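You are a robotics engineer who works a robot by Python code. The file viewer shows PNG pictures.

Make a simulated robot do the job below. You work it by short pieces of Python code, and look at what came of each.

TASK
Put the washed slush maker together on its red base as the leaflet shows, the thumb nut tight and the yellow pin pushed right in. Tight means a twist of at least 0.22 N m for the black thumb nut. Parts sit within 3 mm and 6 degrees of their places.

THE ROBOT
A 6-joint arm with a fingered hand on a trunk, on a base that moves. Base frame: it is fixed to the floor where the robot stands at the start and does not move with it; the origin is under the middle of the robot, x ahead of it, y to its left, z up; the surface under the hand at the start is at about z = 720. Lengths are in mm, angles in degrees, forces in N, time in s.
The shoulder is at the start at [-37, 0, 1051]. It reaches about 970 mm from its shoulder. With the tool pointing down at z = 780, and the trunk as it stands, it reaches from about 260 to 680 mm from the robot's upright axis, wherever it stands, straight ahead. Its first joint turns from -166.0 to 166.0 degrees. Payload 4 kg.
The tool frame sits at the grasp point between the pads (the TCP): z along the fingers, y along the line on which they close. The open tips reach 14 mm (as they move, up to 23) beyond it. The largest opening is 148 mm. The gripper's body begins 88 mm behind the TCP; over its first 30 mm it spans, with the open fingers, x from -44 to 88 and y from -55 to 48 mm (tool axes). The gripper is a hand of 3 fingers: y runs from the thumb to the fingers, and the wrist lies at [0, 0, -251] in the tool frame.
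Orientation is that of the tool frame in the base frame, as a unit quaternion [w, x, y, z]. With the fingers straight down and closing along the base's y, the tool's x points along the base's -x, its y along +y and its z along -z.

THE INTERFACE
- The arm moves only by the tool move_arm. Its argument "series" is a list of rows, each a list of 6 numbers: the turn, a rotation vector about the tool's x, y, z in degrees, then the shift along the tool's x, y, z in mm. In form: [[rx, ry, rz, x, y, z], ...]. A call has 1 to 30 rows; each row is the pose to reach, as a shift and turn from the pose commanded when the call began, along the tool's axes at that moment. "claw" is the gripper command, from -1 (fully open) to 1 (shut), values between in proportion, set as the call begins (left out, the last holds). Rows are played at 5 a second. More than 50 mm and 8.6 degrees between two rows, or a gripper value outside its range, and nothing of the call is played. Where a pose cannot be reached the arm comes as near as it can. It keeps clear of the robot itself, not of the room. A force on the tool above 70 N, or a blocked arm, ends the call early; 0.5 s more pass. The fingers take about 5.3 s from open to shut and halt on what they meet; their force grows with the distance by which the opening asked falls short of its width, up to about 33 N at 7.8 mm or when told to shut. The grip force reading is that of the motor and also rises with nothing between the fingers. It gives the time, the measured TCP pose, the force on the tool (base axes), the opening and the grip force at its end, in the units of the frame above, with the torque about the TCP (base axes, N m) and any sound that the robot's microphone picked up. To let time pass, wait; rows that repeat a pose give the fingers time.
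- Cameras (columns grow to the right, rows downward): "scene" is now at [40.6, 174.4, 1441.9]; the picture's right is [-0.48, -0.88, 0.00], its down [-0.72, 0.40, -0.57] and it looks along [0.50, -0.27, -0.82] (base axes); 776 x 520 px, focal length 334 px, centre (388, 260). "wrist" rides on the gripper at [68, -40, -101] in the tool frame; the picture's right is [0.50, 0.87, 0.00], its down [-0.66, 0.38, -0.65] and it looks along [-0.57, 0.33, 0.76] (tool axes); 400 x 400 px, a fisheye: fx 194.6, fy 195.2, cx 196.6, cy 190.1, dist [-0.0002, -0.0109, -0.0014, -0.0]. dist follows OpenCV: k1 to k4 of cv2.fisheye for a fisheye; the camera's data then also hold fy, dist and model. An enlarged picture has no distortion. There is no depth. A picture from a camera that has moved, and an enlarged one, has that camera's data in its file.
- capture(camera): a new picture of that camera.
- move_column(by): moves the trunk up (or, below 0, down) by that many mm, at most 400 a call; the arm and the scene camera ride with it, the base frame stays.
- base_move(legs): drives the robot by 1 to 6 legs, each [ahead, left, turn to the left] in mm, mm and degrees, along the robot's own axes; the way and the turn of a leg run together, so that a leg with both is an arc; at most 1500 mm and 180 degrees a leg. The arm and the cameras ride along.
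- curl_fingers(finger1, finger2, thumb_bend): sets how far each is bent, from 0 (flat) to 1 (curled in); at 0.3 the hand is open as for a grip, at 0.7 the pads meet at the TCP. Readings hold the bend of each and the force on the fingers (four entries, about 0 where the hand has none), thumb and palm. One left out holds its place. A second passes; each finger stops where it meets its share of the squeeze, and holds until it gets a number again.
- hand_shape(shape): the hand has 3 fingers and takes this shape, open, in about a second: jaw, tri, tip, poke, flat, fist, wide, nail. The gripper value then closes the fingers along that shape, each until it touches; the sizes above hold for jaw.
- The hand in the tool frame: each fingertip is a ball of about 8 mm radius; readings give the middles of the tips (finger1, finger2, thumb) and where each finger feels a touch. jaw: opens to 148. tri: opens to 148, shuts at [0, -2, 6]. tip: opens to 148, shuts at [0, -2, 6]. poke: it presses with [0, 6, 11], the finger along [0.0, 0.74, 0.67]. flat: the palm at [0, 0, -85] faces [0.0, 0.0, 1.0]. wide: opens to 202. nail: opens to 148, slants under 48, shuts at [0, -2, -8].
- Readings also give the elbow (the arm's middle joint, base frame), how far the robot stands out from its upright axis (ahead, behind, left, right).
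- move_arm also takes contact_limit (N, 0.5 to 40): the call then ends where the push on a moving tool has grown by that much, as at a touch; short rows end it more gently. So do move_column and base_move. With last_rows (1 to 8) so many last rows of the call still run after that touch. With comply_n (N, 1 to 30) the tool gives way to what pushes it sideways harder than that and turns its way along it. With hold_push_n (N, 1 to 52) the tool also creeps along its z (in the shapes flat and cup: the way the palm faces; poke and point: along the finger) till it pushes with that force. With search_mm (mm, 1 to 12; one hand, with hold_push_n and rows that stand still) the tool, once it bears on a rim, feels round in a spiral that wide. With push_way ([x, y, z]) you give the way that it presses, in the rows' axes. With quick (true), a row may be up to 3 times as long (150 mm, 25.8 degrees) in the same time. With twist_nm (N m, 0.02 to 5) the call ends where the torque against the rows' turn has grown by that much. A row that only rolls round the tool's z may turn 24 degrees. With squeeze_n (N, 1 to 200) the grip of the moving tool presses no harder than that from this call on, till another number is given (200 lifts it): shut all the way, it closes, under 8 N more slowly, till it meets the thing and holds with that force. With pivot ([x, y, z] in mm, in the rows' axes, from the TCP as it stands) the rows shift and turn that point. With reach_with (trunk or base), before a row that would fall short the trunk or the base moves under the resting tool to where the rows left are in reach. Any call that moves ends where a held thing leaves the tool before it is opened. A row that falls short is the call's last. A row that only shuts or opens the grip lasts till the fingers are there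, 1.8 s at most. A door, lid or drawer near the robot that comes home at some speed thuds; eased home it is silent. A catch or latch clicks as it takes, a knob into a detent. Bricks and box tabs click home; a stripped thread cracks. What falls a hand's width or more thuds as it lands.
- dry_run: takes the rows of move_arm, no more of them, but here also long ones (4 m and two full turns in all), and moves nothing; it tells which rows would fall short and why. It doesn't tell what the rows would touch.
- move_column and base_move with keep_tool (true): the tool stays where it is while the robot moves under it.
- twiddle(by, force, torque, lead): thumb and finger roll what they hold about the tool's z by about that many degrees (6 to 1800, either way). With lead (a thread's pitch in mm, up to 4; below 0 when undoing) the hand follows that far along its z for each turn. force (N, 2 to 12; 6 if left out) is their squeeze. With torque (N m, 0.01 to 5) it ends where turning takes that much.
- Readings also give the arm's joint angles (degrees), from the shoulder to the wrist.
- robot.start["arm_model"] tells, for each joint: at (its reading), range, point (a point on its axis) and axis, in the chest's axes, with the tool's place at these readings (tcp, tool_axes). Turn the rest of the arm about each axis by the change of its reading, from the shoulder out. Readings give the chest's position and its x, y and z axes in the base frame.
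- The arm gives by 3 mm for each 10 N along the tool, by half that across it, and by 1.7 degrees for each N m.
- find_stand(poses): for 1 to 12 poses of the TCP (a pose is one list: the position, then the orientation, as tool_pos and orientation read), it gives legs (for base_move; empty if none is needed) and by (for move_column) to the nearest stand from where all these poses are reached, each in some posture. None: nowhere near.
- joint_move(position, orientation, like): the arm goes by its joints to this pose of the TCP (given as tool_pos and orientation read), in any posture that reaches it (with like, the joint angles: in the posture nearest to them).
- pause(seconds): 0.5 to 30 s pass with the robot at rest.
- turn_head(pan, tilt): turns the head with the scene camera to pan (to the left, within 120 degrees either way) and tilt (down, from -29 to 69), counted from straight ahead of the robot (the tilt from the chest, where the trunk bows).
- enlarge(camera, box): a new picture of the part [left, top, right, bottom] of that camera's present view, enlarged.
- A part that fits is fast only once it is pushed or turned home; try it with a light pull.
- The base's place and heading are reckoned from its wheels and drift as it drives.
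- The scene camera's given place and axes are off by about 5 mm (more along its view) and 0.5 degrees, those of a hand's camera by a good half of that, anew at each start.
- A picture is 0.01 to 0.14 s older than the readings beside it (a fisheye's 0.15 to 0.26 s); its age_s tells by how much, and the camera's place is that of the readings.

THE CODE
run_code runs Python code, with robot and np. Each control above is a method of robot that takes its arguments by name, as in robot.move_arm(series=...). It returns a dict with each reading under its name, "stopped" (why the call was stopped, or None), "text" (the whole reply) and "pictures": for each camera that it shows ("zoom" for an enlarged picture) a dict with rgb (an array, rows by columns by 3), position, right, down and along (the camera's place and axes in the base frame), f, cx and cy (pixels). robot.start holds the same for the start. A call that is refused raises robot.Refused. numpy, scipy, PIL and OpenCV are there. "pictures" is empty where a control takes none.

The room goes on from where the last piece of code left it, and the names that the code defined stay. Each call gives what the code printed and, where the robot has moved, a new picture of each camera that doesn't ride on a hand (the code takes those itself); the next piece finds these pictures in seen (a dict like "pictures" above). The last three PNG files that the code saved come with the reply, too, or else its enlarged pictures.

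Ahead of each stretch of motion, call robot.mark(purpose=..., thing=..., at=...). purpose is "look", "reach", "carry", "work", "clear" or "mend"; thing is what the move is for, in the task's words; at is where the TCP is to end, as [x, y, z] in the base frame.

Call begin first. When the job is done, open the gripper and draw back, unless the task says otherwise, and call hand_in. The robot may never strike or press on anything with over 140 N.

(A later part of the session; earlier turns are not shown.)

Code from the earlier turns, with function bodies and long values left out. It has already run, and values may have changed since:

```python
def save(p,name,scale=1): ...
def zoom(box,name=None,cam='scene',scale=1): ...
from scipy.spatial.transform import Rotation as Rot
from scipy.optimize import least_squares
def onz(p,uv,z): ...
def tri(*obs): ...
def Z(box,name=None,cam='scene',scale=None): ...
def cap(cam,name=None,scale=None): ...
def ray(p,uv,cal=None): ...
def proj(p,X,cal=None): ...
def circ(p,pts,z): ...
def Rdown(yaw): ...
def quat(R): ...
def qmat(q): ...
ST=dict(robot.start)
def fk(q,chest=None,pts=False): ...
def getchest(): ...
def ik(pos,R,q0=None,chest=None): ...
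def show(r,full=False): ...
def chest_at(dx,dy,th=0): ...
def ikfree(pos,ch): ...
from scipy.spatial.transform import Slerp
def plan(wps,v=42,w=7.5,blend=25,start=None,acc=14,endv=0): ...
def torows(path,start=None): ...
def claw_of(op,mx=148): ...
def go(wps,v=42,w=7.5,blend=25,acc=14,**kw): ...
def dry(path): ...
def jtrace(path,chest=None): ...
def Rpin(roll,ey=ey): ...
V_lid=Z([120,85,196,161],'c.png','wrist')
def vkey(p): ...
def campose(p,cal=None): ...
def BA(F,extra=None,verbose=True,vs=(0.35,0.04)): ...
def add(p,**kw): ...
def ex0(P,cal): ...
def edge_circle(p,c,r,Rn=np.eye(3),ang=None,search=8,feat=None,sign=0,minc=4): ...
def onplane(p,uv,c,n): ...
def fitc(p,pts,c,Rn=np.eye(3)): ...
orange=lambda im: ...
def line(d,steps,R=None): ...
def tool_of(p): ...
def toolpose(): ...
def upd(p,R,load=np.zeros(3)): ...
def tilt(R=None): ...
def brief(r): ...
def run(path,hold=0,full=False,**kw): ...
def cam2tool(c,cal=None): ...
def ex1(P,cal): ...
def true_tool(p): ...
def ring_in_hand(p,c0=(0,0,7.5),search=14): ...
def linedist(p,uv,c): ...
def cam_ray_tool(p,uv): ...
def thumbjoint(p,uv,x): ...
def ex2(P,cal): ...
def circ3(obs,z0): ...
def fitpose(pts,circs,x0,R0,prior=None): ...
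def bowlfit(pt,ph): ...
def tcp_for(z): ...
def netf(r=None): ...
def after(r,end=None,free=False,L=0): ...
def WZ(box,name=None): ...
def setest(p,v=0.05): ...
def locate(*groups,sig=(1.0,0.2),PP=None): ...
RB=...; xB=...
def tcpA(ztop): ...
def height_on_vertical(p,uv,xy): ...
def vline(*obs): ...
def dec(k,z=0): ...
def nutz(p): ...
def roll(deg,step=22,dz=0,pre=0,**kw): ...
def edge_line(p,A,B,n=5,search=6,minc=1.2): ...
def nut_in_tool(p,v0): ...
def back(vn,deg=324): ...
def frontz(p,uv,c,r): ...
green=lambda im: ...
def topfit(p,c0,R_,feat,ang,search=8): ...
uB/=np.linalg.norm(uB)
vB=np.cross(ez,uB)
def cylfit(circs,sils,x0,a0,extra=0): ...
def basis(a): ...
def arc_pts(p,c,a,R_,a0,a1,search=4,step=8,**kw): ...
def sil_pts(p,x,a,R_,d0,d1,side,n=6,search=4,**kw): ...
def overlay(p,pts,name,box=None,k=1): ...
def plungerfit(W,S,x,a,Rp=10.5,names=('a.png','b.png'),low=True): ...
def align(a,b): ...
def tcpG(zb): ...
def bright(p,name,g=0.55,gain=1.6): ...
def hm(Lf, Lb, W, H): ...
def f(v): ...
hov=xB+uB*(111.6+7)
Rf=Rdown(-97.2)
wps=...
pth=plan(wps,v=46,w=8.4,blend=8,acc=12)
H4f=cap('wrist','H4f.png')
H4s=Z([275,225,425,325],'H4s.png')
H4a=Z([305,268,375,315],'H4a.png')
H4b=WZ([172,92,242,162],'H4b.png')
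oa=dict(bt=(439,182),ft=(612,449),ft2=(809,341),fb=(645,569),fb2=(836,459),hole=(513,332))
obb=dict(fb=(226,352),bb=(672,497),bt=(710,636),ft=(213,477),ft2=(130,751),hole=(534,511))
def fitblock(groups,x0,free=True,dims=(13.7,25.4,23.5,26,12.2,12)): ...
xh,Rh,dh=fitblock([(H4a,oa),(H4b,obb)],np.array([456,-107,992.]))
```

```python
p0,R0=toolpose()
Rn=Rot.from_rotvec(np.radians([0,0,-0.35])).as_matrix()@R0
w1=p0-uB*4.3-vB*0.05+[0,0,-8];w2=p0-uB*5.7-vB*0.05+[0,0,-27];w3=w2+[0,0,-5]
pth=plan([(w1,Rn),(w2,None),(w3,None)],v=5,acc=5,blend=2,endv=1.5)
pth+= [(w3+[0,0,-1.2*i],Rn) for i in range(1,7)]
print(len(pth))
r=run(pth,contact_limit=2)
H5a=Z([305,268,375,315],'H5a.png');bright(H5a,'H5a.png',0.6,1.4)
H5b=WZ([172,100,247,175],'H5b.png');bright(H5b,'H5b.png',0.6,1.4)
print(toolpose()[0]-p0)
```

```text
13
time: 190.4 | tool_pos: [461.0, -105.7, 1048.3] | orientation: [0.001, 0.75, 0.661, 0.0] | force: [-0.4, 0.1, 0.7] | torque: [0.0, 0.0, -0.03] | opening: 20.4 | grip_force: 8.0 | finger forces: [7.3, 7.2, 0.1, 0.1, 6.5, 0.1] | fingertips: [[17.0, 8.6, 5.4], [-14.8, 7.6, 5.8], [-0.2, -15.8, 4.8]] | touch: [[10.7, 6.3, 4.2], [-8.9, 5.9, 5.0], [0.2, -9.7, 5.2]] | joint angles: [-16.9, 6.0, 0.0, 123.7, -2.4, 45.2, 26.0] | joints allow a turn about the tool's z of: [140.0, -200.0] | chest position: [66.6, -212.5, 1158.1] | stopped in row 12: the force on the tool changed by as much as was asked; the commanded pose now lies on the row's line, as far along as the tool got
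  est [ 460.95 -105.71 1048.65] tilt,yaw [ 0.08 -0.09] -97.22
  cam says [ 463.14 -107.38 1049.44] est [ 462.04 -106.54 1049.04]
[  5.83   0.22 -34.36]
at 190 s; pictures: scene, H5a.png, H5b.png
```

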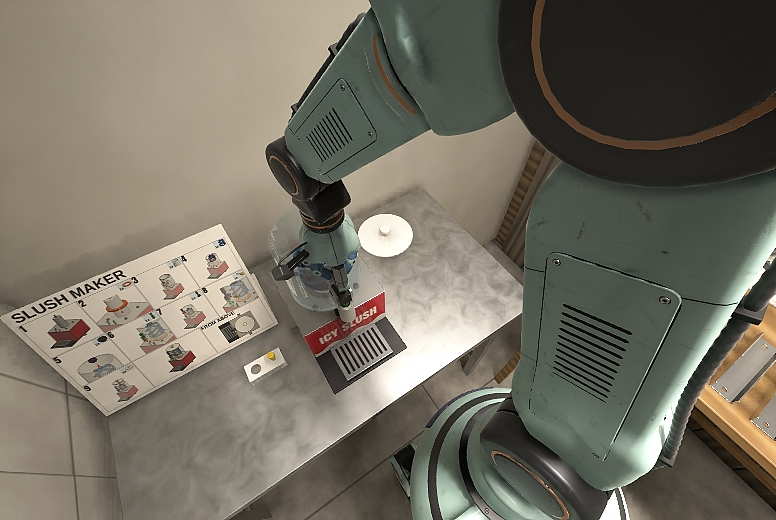

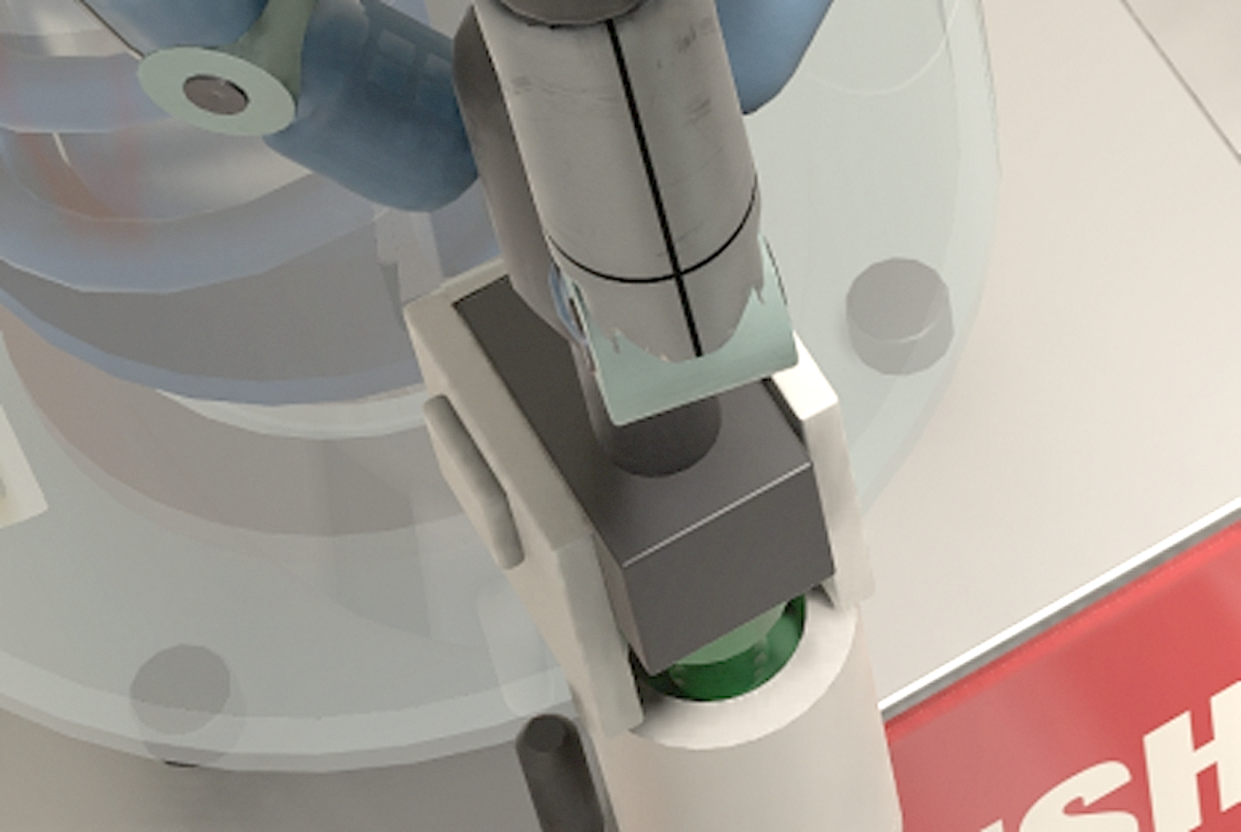

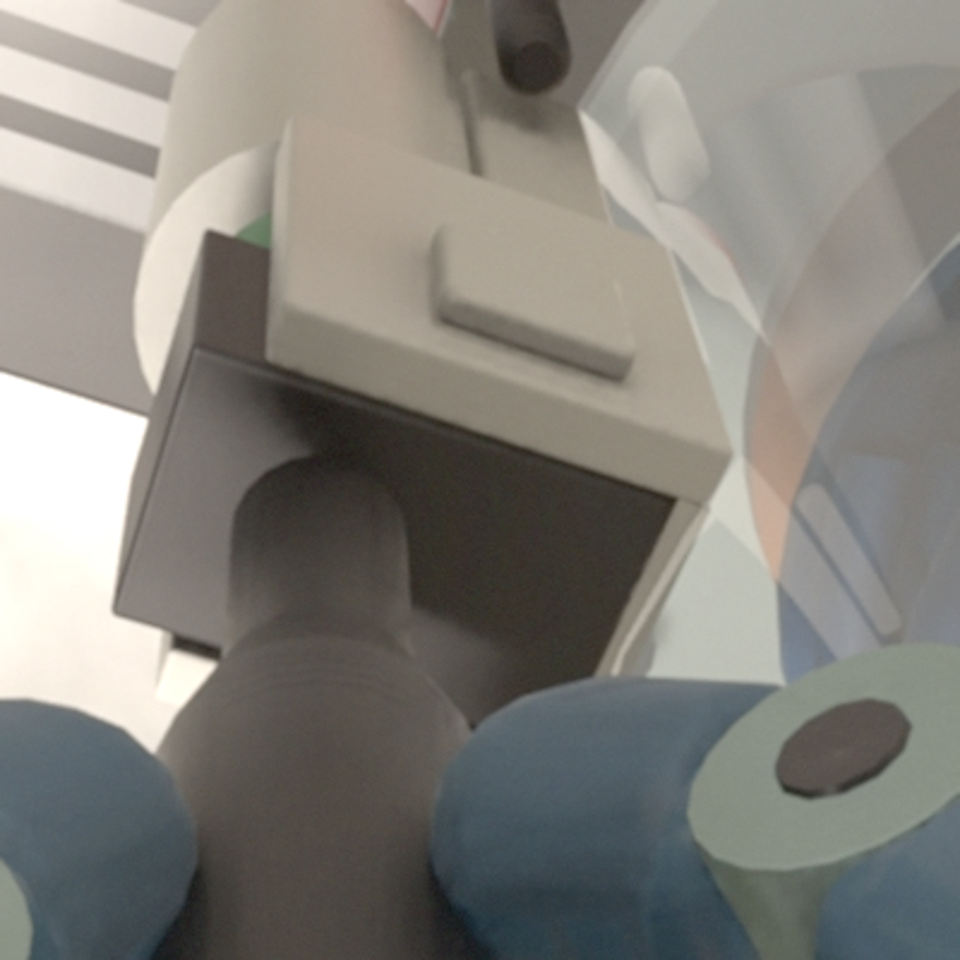

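```python
locate((H5a,dict(Bk3=(553,553),Bk3i=(592,532),Bk4=(403,309),Bk1=(838,399),Bk1i=(803,419),padFR=(897,301),postL=(546,736))))
locate((H5b,dict(Bk3=(282,305),Bk3i=(268,362),Bk4=(734,452),postL=(534,67))))
oa=dict(bt=(452,302),ft=(622,568),ft2=(811,464),fb=(652,676),fb2=(835,572))
obb=dict(fb=(206,230),ft=(194,347),ft2=(111,611))
xh,Rh,_=fitblock([(H5a,oa),(H5b,obb)],np.array([462,-107,958.]),free=False,dims=dh)
for k,uv in oa.items():
    print(k,(proj(H5a,xh+Rh@np.array(hm(*dh[:4])[k]))-uv).round(1))
print(RB.T@(onz(H5b,(677,498),983.7)-xB),RB.T@(onz(H5b,(594,676),983.7)-xB))
```

```text
view corr [-0.44  0.5  -0.12  0.03 -0.    0.03] sd [0.78 0.78 0.92 0.06 0.07 0.14] px [1.2 1.5 2.3 1.3 2.6 1.1 1.6]
view corr [ 0.53 -1.77  0.18 -0.06 -0.11 -0.02] sd [0.45 0.43 0.74 0.12 0.15 0.15] px [4.8 1.7 0.3 1.7]
dims [13.7  25.6  23.34 25.71 12.33 12.49] rms 0.106
origin in bowl [111.34  -0.55  79.76] rot [0.35 0.22 0.13] hole [99.06 -0.65 92.3 ]
bt [2.7 2.1]
ft [-0.7  0.5]
ft2 [-1.3  0.1]
fb [-0.5 -1.4]
fb2 [-1.4  0.5]
[ 85.58 -13.04 105.81] [ 85.56   3.55 105.77]
at 190 s; pictures: none, as the robot has not moved
```

```python
F1=WZ([200,125,310,235],'F1.png');F2=Z([290,245,360,292],'F2.png')
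L1=Z([350,210,420,260],'L1.png')
```

```text
at 190 s; pictures: F1.png, F2.png, L1.png
```

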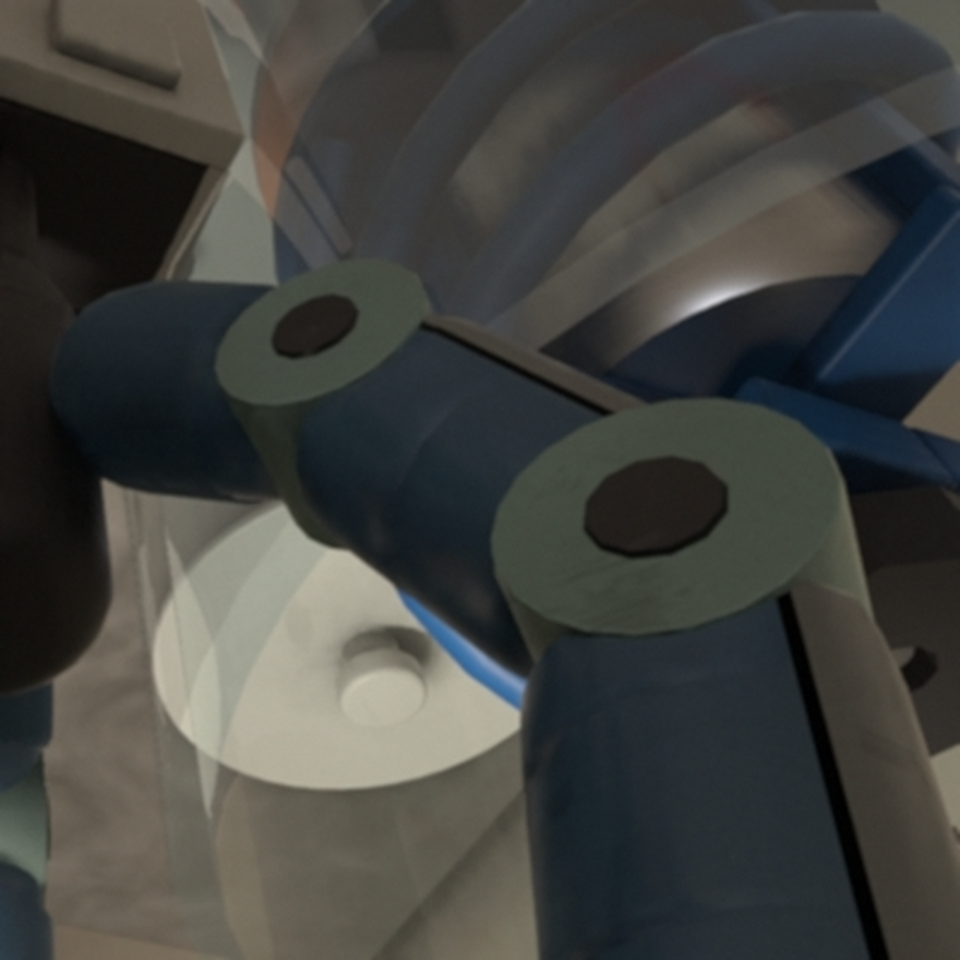

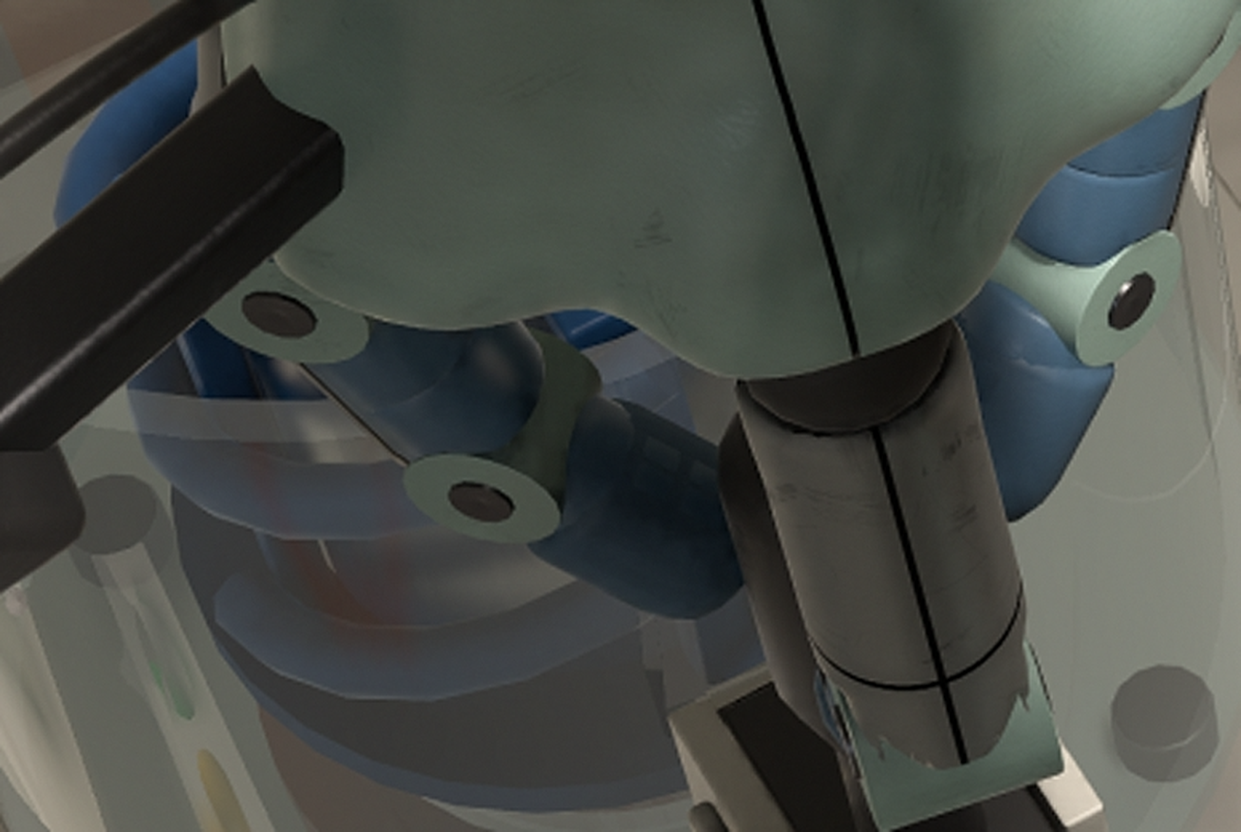

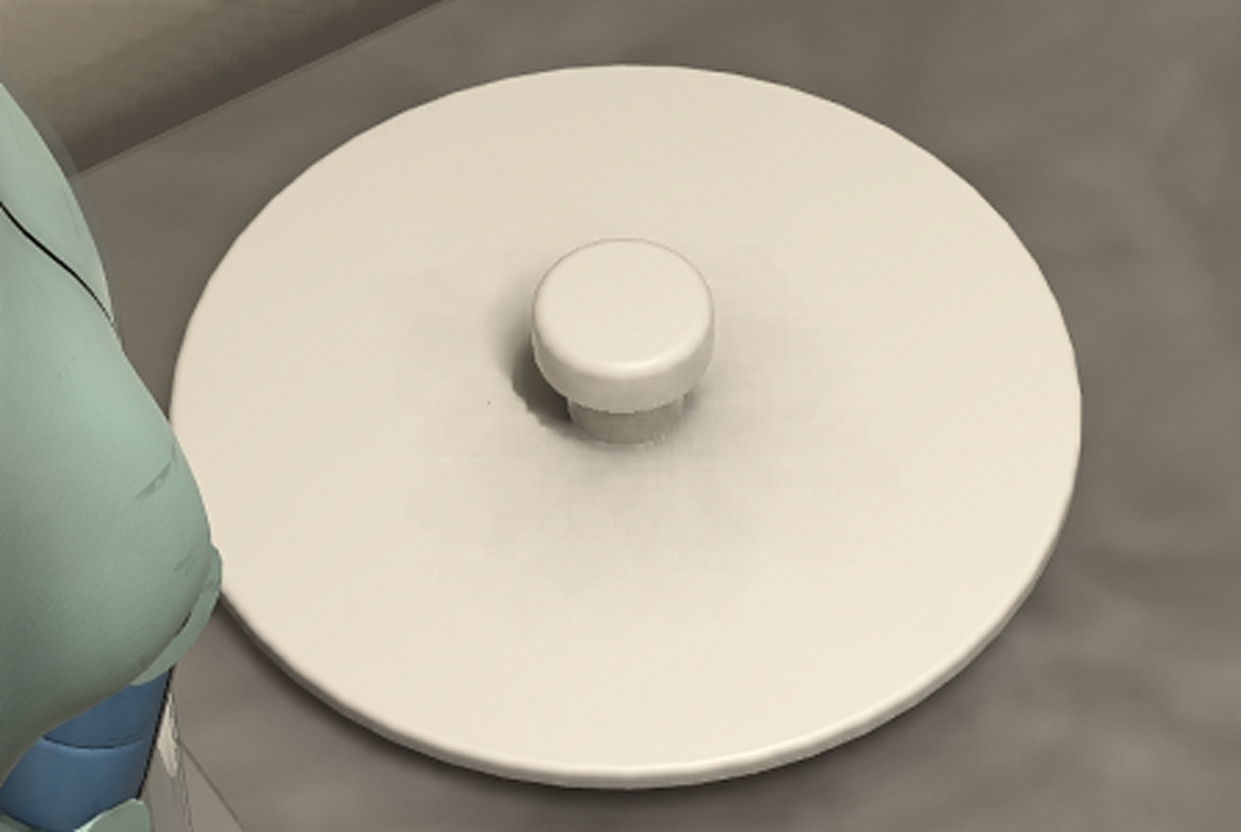

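```python
tp,tR=true_tool(F1)
er=np.array([np.cos(np.radians(30)),np.sin(np.radians(30)),0]);et=np.array([0.5,-0.866,0])
for nm,u1,u2,rim in [('DIP',(315,326),(481,502),[(216,365),(300,272),(420,275),(400,345),(280,403),(240,322)]),('PIP',(656,506),(278,315),[(492,540),(600,417),(760,403),(840,490),(780,592),(620,633)])]:
    X=tri((F1,u1),(F2,u2));print(X)
    X=X[0] if isinstance(X,tuple) else X
    t=tR.T@(X-tp);print(nm,t,'r',t@er,'t',t@et)
    c=X-tR@et*0.6
    print([np.linalg.norm(onplane(F1,uv,c,tR@et)-c).round(1) for uv in rim])
print('lid knob',tri((F1,(384,695)),(L1,(623,305))))
try:
    print(tri((F1,(384,695)),(L1,(623,305)),(V_lid,(444,757))))
except Exception as e: print(e)
```

```text
(array([ 477.08,  -74.43, 1055.23]), array([0.09, 0.09]))
DIP [33.35  9.92 -7.07] r 33.840679939886456 t 8.080766330246458
[np.float64(8.2), np.float64(8.9), np.float64(8.3), np.float64(7.9), np.float64(7.8), np.float64(8.0)]
(array([ 484.84,  -62.8 , 1086.81]), array([0.27, 0.27]))
PIP [ 45.79  16.21 -38.67] r 47.75654493488685 t 8.858783685403617
[np.float64(8.7), np.float64(9.1), np.float64(9.1), np.float64(8.9), np.float64(9.1), np.float64(8.7)]
lid knob (array([ 735.89, -343.25,  755.53]), array([0.06, 0.06]))
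(array([ 734.13, -342.03,  757.45]), array([0.44, 0.45, 0.48]))
at 190 s; pictures: none, as the robot has not moved
```

```python
p0,R0=toolpose()
robot.mark(purpose='clear',thing='black tap handle',at=[462,-106.5,1095])
r=run([(p0,R0)],claw=claw_of(30,202))
p0,R0=toolpose()
Rg=Rdown(-85.75)
robot.mark(purpose='reach',thing='yellow pin',at=[508.4,87.4,773])
pth=plan([(p0+[0,0,52],None),((478,35,1095),Rg),((508.4,87.4,950),None),((508.4,87.4,800),None)],v=42,acc=11,blend=10)
print([p.round(0) for p,_ in pth])
r=run(pth)
H6a=Z([305,268,375,315],'H6a.png');bright(H6a,'H6a.png',0.6,1.4)
N1=WZ([145,110,245,210],'N1.png');N1s=Z([225,310,325,390],'N1s.png')
```

```text
time: 191.6 | tool_pos: [461.0, -105.7, 1048.0] | orientation: [0.001, 0.75, 0.661, 0.0] | force: [0.3, 0.5, 0.2] | mean force: [0.27, -0.1, 0.37] | torque: [0.0, -0.03, -0.01] | opening: 30.3 | grip_force: 0.1 | finger forces: [0.0, 0.1, 0.1, 0.0, 0.1, 0.0] | fingertips: [[19.6, 10.2, 4.7], [-19.7, 11.0, 5.9], [0.4, -23.1, 6.2]] | joint angles: [-16.9, 6.0, 0.0, 123.7, -2.4, 45.2, 26.0] | joints allow a turn about the tool's z of: [140.0, -200.0] | chest position: [66.7, -212.5, 1158.1]
  est [ 461.68 -106.25 1048.68] tilt,yaw [ 0.12 -0.09] -97.26
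[array([ 462., -106., 1059.]), array([ 462., -106., 1080.]), array([ 464.,  -90., 1100.]), array([ 468.,  -51., 1098.]), array([ 473.,  -12., 1097.]), array([ 477.,   27., 1094.]), array([ 485.,   46., 1063.]), array([ 492.,   60., 1027.]), array([500.,  73., 991.]), array([507.,  85., 954.]), array([508.,  87., 916.]), array([508.,  87., 877.]), array([508.,  87., 846.]), array([508.,  87., 823.]), array([508.,  87., 808.]), array([508.,  87., 800.])]
time: 195.3 | tool_pos: [508.7, 86.3, 799.6] | orientation: [0.002, 0.682, 0.732, -0.001] | force: [0.1, -0.1, -0.8] | torque: [0.01, -0.01, 0.02] | opening: 30.7 | grip_force: 0.1 | finger forces: [0.1, 0.0, 0.1, 0.0, 0.0, 0.1] | fingertips: [[20.1, 12.0, 5.9], [-19.7, 11.0, 5.9], [0.4, -23.1, 6.2]] | joint angles: [-35.3, 49.7, 0.0, 100.1, -7.4, 26.1, 37.9] | joints allow a turn about the tool's z of: [130.0, -210.0] | chest position: [66.6, -212.6, 1158.1]
  est [508.54  86.88 799.81] tilt,yaw [ 0.03 -0.08] -85.82
  cam says [509.38  85.89 799.39] est [508.81  86.56 799.68]
at 195 s; pictures: scene, H6a.png, N1.png, N1s.png
```

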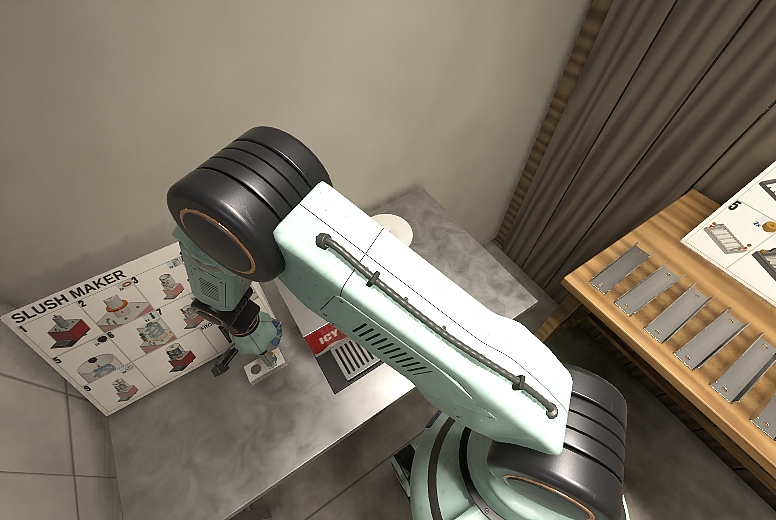

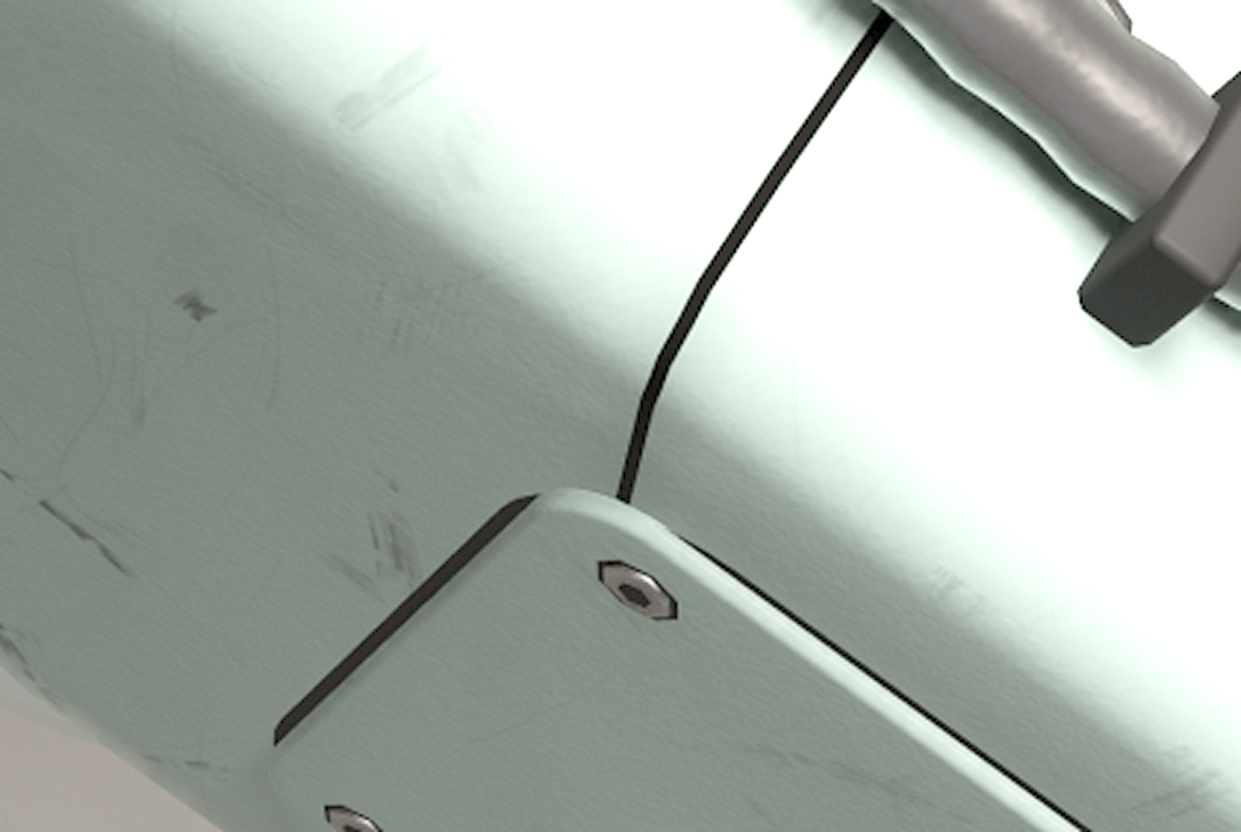

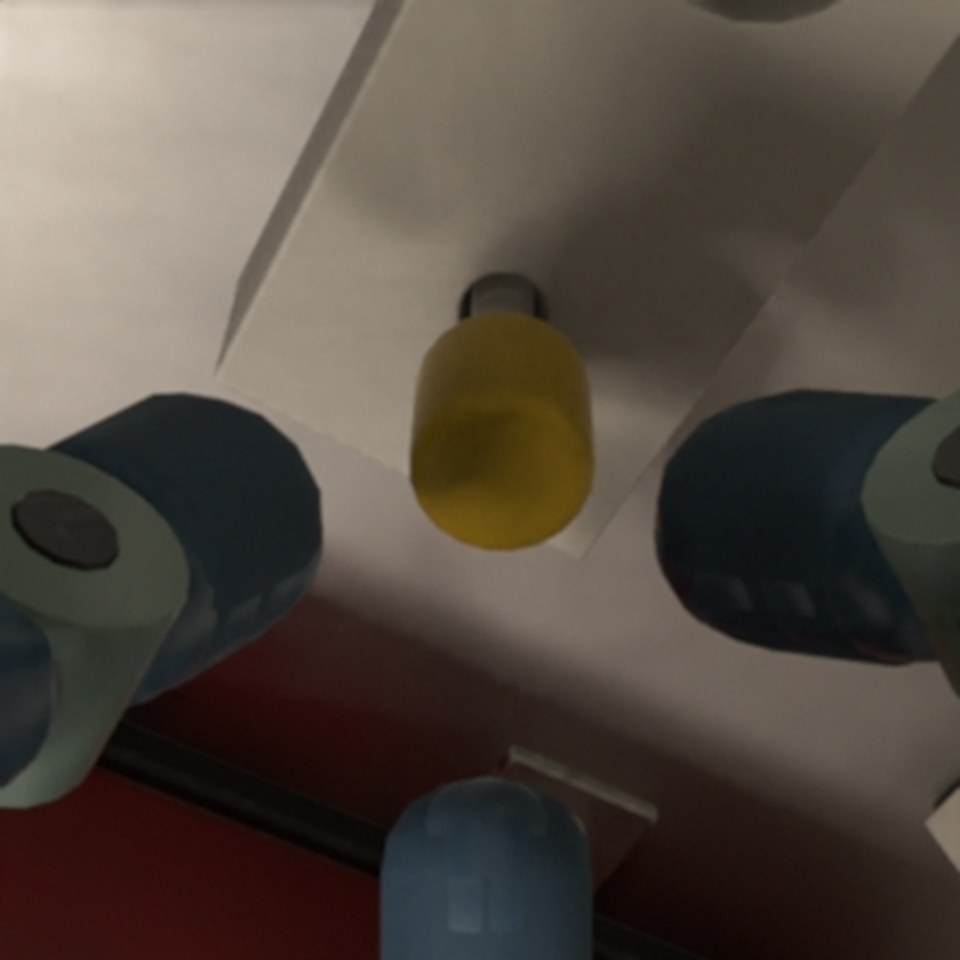

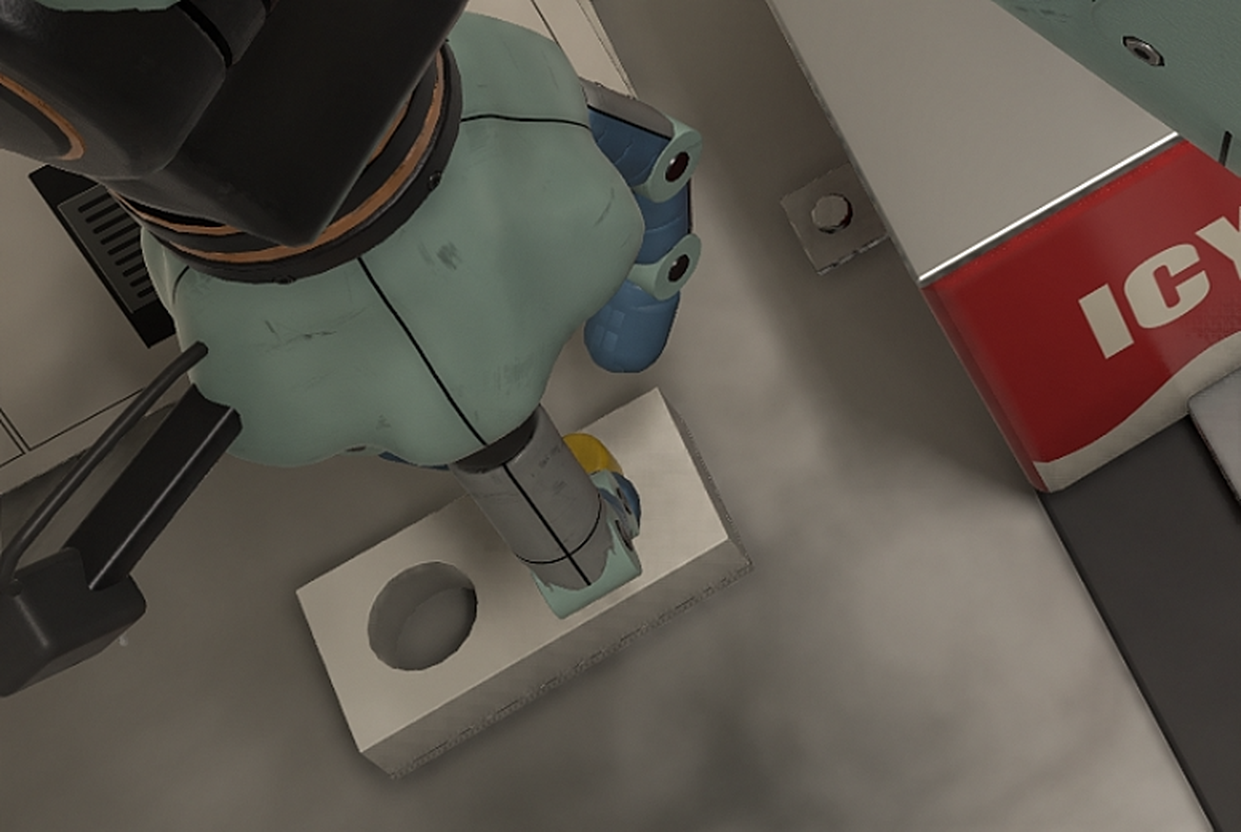

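```python
locate((N1,dict(blk3=(217,374),blk2=(581,558),pin=(502,472))))
tp,tR=true_tool(N1);print(tp,tilt(tR),toolpose()[0])
print(circ(N1,[(411,470),(425,513),(460,541),(502,549),(545,540),(580,510),(594,465)],772.6))
print(circ(N1,[(459,312),(470,286),(503,272),(535,284),(548,312)],743.5))
print(circ(N1,[(422,360),(440,336),(470,317),(503,311),(540,318),(568,338),(585,363)],758.3))
for z in (800,772):
    q,e=ik(np.array([508.4,87.4,z]),Rg);_,_,pts=fk(q,pts=True)
    top=np.array([462.5,-107,1064])
    print(pts.round(0),[np.linalg.norm(pts[i]+np.linspace(0,1,50)[:,None]*(pts[i+1]-pts[i])-top,axis=1).min().round(0) for i in range(1,6)])
```

```text
view corr [-0.05  1.84 -0.21 -0.11 -0.15 -0.18] sd [0.54 0.55 0.83 0.18 0.17 0.2 ] px [3.5 2.  3.9]
[509.86  84.48 800.9 ] (array([ 0.04, -0.36]), -85.94) [508.81  86.56 799.68]
(array([508.33,  86.95,   7.85]), np.float64(0.06858506150054744))
(array([508.14,  87.33,   4.39]), np.float64(0.006773991673915347))
(array([508.43,  86.9 ,   8.02]), np.float64(0.04598020293745897))
[[  81. -213.  989.]
 [  96. -212. 1155.]
 [ 172. -163. 1221.]
 [ 367.  -33. 1345.]
 [ 432.   19. 1262.]
 [ 508.   87. 1051.]
 [ 508.   87.  981.]] [np.float64(335.0), np.float64(290.0), np.float64(237.0), np.float64(182.0), np.float64(200.0)]
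[[  81. -213.  989.]
 [  96. -212. 1155.]
 [ 176. -160. 1215.]
 [ 376.  -26. 1324.]
 [ 438.   24. 1238.]
 [ 508.   87. 1023.]
 [ 508.   87.  953.]] [np.float64(329.0), np.float64(273.0), np.float64(219.0), np.float64(175.0), np.float64(204.0)]
at 195 s; pictures: none, as the robot has not moved
```

```python
N1b=WZ([200,125,310,235],'N1b.png')
locate((N1s,dict(blk1=(360,752),blk2=(658,388),blk3=(729,538),blk4=(296,590),cFL=(919,283))))
```

```text
view corr [-0.07 -0.44  0.2   0.02 -0.08 -0.18] sd [0.87 0.93 0.96 0.08 0.07 0.13] px [1.2 0.8 1.9 1.8 2.2]
at 195 s; pictures: N1b.png
```

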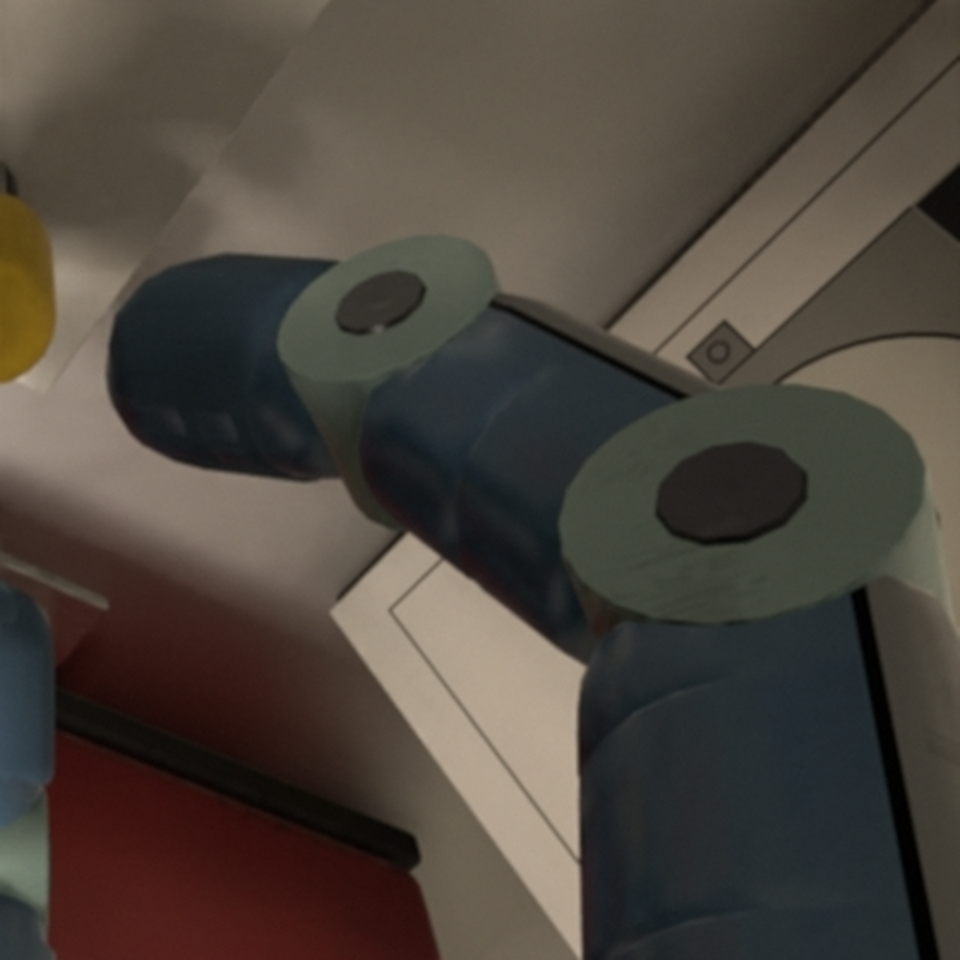

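```python
def f2cap(pw,uv,t,dr):
    tp,tR=true_tool(pw);X=tR.T@(onplane(pw,uv,tp+tR@et*t,tR@et)-tp);X=X+er*dr;print('r,z',X@er,X[2]);X[0]*=-1;return tp+tR@X
def miss(ps,uv,X):
    return onz(ps,uv,X[2])-X
print('before',miss(F2,(1133,300),f2cap(F1,(315,326),8.08,-1.5)))
print('now',miss(N1s,(678,267),f2cap(N1b,(381,301),8.08,-0.5)),miss(N1s,(677,166),f2cap(N1b,(732,492),8.86,-0.5)))
print(ray(N1s,(678,267))[1])
```

```text
r,z 32.36114046892261 -7.236645453578046
before [ 0.57 -2.55  0.  ]
r,z 38.381685456597964 -7.875038209781582
r,z 50.994545468911525 -40.028229534953894
now [-0.32 -1.09  0.  ] [-0.77 -1.18  0.  ]
[ 0.46  0.1  -0.88]
at 195 s; pictures: none, as the robot has not moved
```

```python
p0,R0=toolpose()
r=run(plan([(p0+[-0.6,1.1,-28.0],None)],v=9,acc=6))
r=run([toolpose()]*2,claw=1,squeeze_n=8)
N2=WZ([145,120,245,220],'N2.png');bright(N2,'N2.png',0.7,1.4);N2s=Z([235,325,305,385],'N2s.png')
```

```text
time: 196.5 | tool_pos: [507.9, 87.7, 770.1] | orientation: [0.002, 0.682, 0.732, -0.001] | force: [0.6, -0.8, 0.0] | torque: [-0.01, -0.03, 0.01] | opening: 30.7 | grip_force: 0.1 | finger forces: [0.0, 0.0, 0.0, 0.0, 0.0, 0.1] | fingertips: [[20.1, 12.0, 5.9], [-19.7, 11.0, 5.9], [0.4, -23.1, 6.2]] | joint angles: [-35.3, 53.5, 0.0, 98.5, -8.0, 23.9, 38.6] | joints allow a turn about the tool's z of: [130.0, -210.0] | chest position: [66.7, -212.5, 1158.1]
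  est [508.12  87.67 771.23] tilt,yaw [ 0.07 -0.13] -85.88
time: 198.2 | tool_pos: [508.0, 87.7, 770.3] | orientation: [0.002, 0.682, 0.732, -0.001] | force: [-0.2, -0.1, -0.6] | mean force: [-0.04, 0.3, 0.3] | torque: [0.0, -0.02, 0.0] | opening: 12.2 | grip_force: 8.0 | finger forces: [7.0, 7.1, 0.0, 0.0, 6.7, 0.0] | fingertips: [[12.7, 8.3, 4.9], [-11.0, 6.0, 4.3], [-0.1, -11.5, 5.2]] | touch: [[8.1, 5.3, 4.7], [-6.4, 4.0, 5.1], [0.5, -5.7, 6.2]] | joint angles: [-35.3, 53.4, 0.0, 98.5, -8.1, 23.9, 38.6] | joints allow a turn about the tool's z of: [130.0, -210.0] | chest position: [66.7, -212.5, 1158.1]
  est [508.09  87.68 771.  ] tilt,yaw [ 0.08 -0.15] -85.9
  cam says [508.13  87.66 771.41] est [508.1   87.68 771.08]
at 198 s; pictures: scene, N2.png, N2s.png
```

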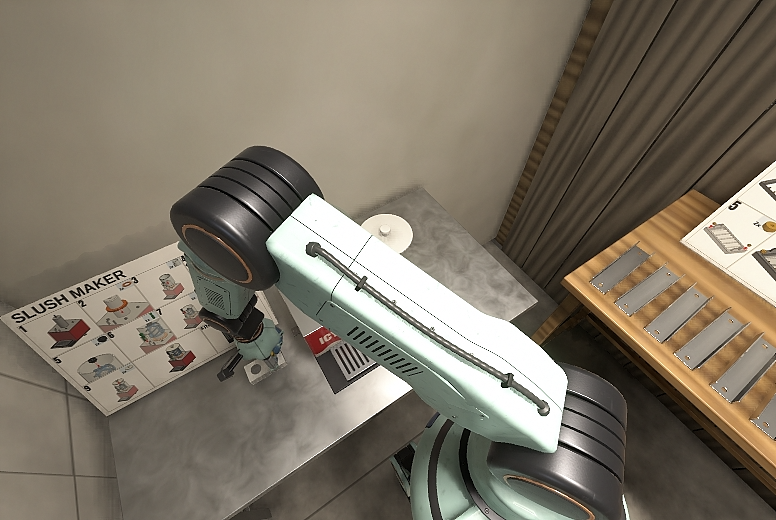

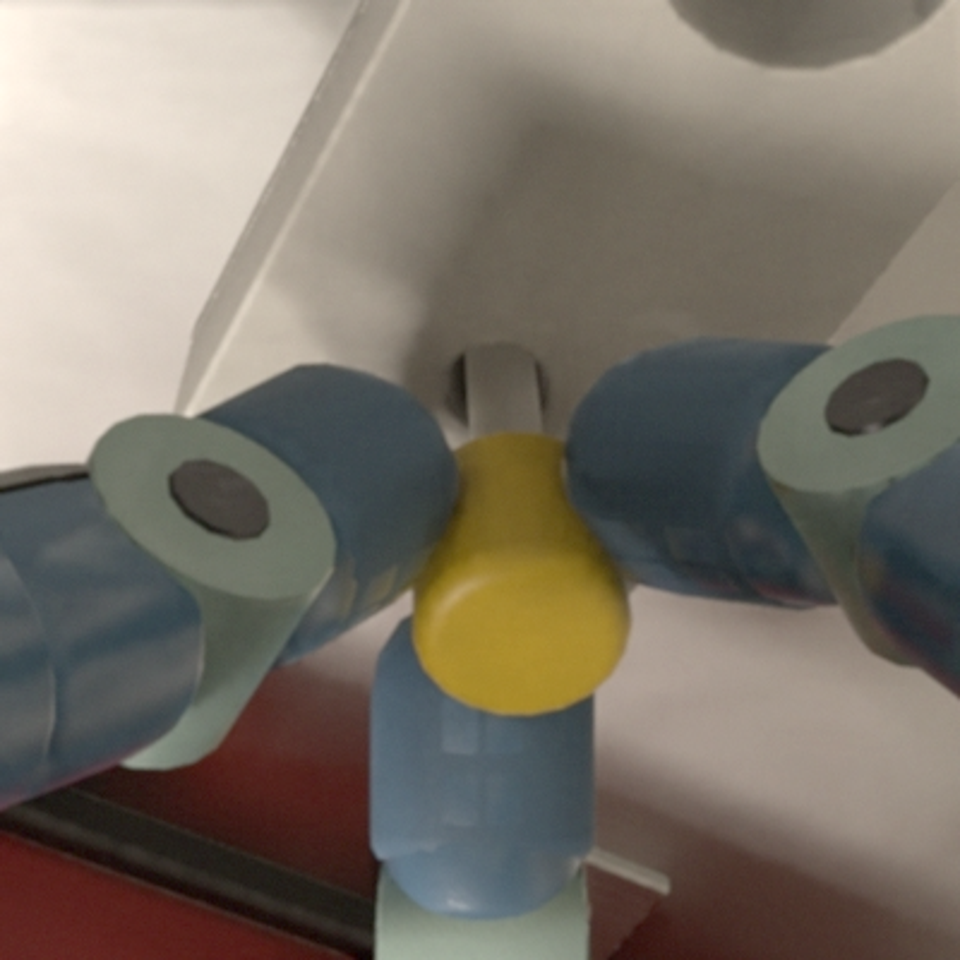

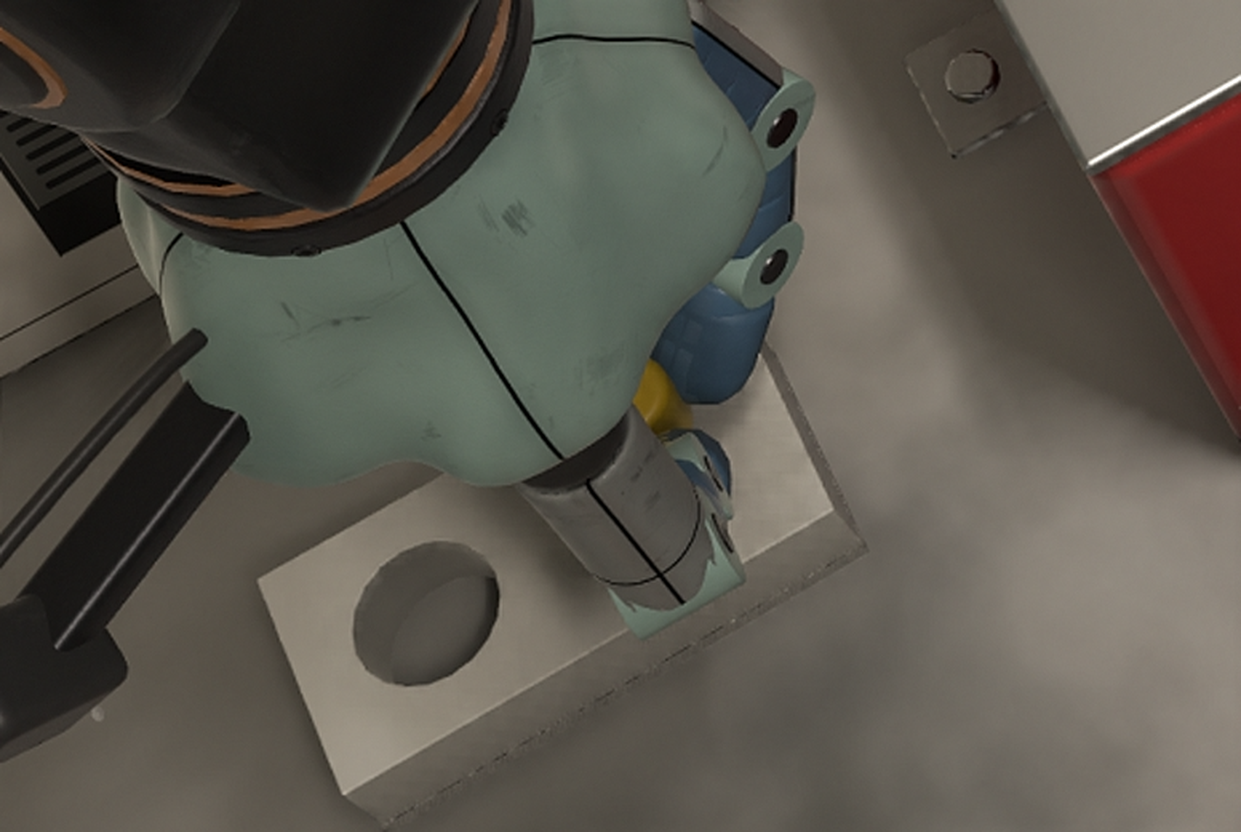

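```python
Rp=Rpin(0,ey=-vB);print(Rp,uB,vB)
hole=xB+RB@np.array([99.4,17.6,92.25])
hovp=hole+vB*(48+11)
p0,R0=toolpose()
def sl(t): return Slerp([0,1],Rot.from_matrix([R0,Rp]))(t).as_matrix()
wps=[(p0+[0,0,55],None),((385,55,925),sl(.15)),((358,-100,972),sl(.55)),((392,-200,972),sl(.85)),(hovp+vB*16+uB*10,Rp),(hovp,Rp)]
pth=plan(wps,v=40,w=7.5,blend=12,acc=9);print(len(pth))
def handpts():
    L=[(np.array([0,0,z]),4) for z in (20,35,48)]
    for a in (30,150,270):
        e=np.array([np.cos(np.radians(a)),np.sin(np.radians(a)),0])
        for r_,z_,rad in [(14,5,9),(29.5,-6.5,11),(37,-22,10),(44.5,-38,12),(40,-65,12),(36,-95,17)]: L.append((e*r_+[0,0,z_],rad))
    L+=[(np.array([0,0,-120.]),52),(np.array([0,0,-180.]),45),(np.array([0,0,-251.]),58),(np.array([74,-43,-108.]),26)]
    return L
HP=handpts()
def boxd(q,lo,hi): return np.linalg.norm(np.maximum(np.maximum(np.array(lo)-q,q-np.array(hi)),0))
def clear(p,R,HP=HP):
    best=(1e9,)
    for i,(m,rad) in enumerate(HP):
        q=RB.T@(p+R@m-xB)
        d=dict(base=boxd(q,(-99,-104,-160),(99,104,-8)),tap=boxd(q,(80,-20,-30),(128,17.6,187)),bowl=np.hypot(max(np.hypot(*q[:2])-84.7,0),max(q[2]-169,0)))
        for k,v in d.items():
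            if v-rad<best[0]: best=(round(v-rad,1),k,i)
    return best
q=np.array(ST['joint angles'])
for p,R in pth:
    q,e=ik(p,R,q);print(p.round(0),clear(p,R),q.round(0),round(e,1))
dry(pth)
```

```text
[[ 0.    1.   -0.07]
 [ 0.    0.07  1.  ]
 [ 1.    0.    0.  ]] [-1.   -0.07  0.  ] [ 0.07 -1.    0.  ]
21
[508.  88. 780.] (np.float64(36.8), 'base', 12) [-35.  52.   0.  99.  -8.  24.  39.] 0.0
[508.  88. 797.] (np.float64(36.7), 'base', 12) [-35.  50.   0. 100.  -8.  26.  38.] 0.0
[505.  87. 822.] (np.float64(36.0), 'base', 12) [-36.  46.   0. 102.  -7.  27.  38.] 0.0
[483.  81. 847.] (np.float64(31.9), 'base', 12) [-36.  41.   0. 109.  -2.  24.  34.] 0.0
[454.  73. 870.] (np.float64(36.5), 'base', 12) [-36.  35.   0. 116.   5.  21.  27.] 0.0
[425.  65. 893.] (np.float64(46.0), 'base', 10) [-36.  29.   0. 124.  15.  18.  18.] 0.0
[396.  57. 917.] (np.float64(70.3), 'base', 10) [-36.  23.   0. 130.  26.  17.   7.] 0.0
[381.  32. 932.] (np.float64(48.9), 'tap', 22) [-29.  19.   0. 137.  54.  18. -26.] 0.0
[376.   1. 941.] (np.float64(23.1), 'tap', 21) [-20.  17.   0. 142.  71.  24. -52.] 0.0
[370. -30. 951.] (np.float64(18.1), 'tap', 21) [ -9.  16.   0. 146.  75.  33. -67.] 0.0
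[365. -60. 960.] (np.float64(25.9), 'tap', 21) [  2.  18.   0. 147.  73.  43. -75.] 0.0
[360. -91. 969.] (np.float64(45.0), 'tap', 21) [ 13.  21.   0. 146.  67.  51. -81.] 0.0
[ 364. -119.  972.] (np.float64(48.1), 'tap', 6) [ 21.  26.   0. 142.  62.  59. -84.] 0.0
[ 373. -145.  972.] (np.float64(48.5), 'tap', 6) [ 27.  32.   0. 137.  57.  67. -86.] 0.0
[ 382. -172.  972.] (np.float64(54.5), 'tap', 4) [ 32.  39.   0. 131.  53.  75. -87.] 0.0
[ 394. -196.  972.] (np.float64(57.7), 'tap', 2) [ 35.  45.   0. 124.  51.  83. -86.] 0.0
[ 423. -200.  971.] (np.float64(34.6), 'tap', 2) [ 34.  50.   0. 117.  52.  89. -85.] 0.0
[ 449. -199.  971.] (np.float64(21.9), 'tap', 2) [ 32.  54.   0. 111.  55.  95. -83.] 0.0
[ 468. -196.  970.] (np.float64(19.6), 'tap', 2) [ 30.  56.   0. 107.  57.  98. -82.] 0.0
[ 477. -188.  970.] (np.float64(12.2), 'tap', 2) [ 29.  57.   0. 106.  58.  99. -81.] 0.0
[ 481. -183.  970.] (np.float64(7.0), 'tap', 2) [ 28.  57.   0. 106.  59.  99. -81.] 0.0
21 rows: every row is in reach
fingertips at the last pose, as now bent (base frame): [[489.0, -177.0, 983.0], [487.0, -177.0, 959.0], [470.0, -179.0, 970.0]]
at 198 s; pictures: scene
```

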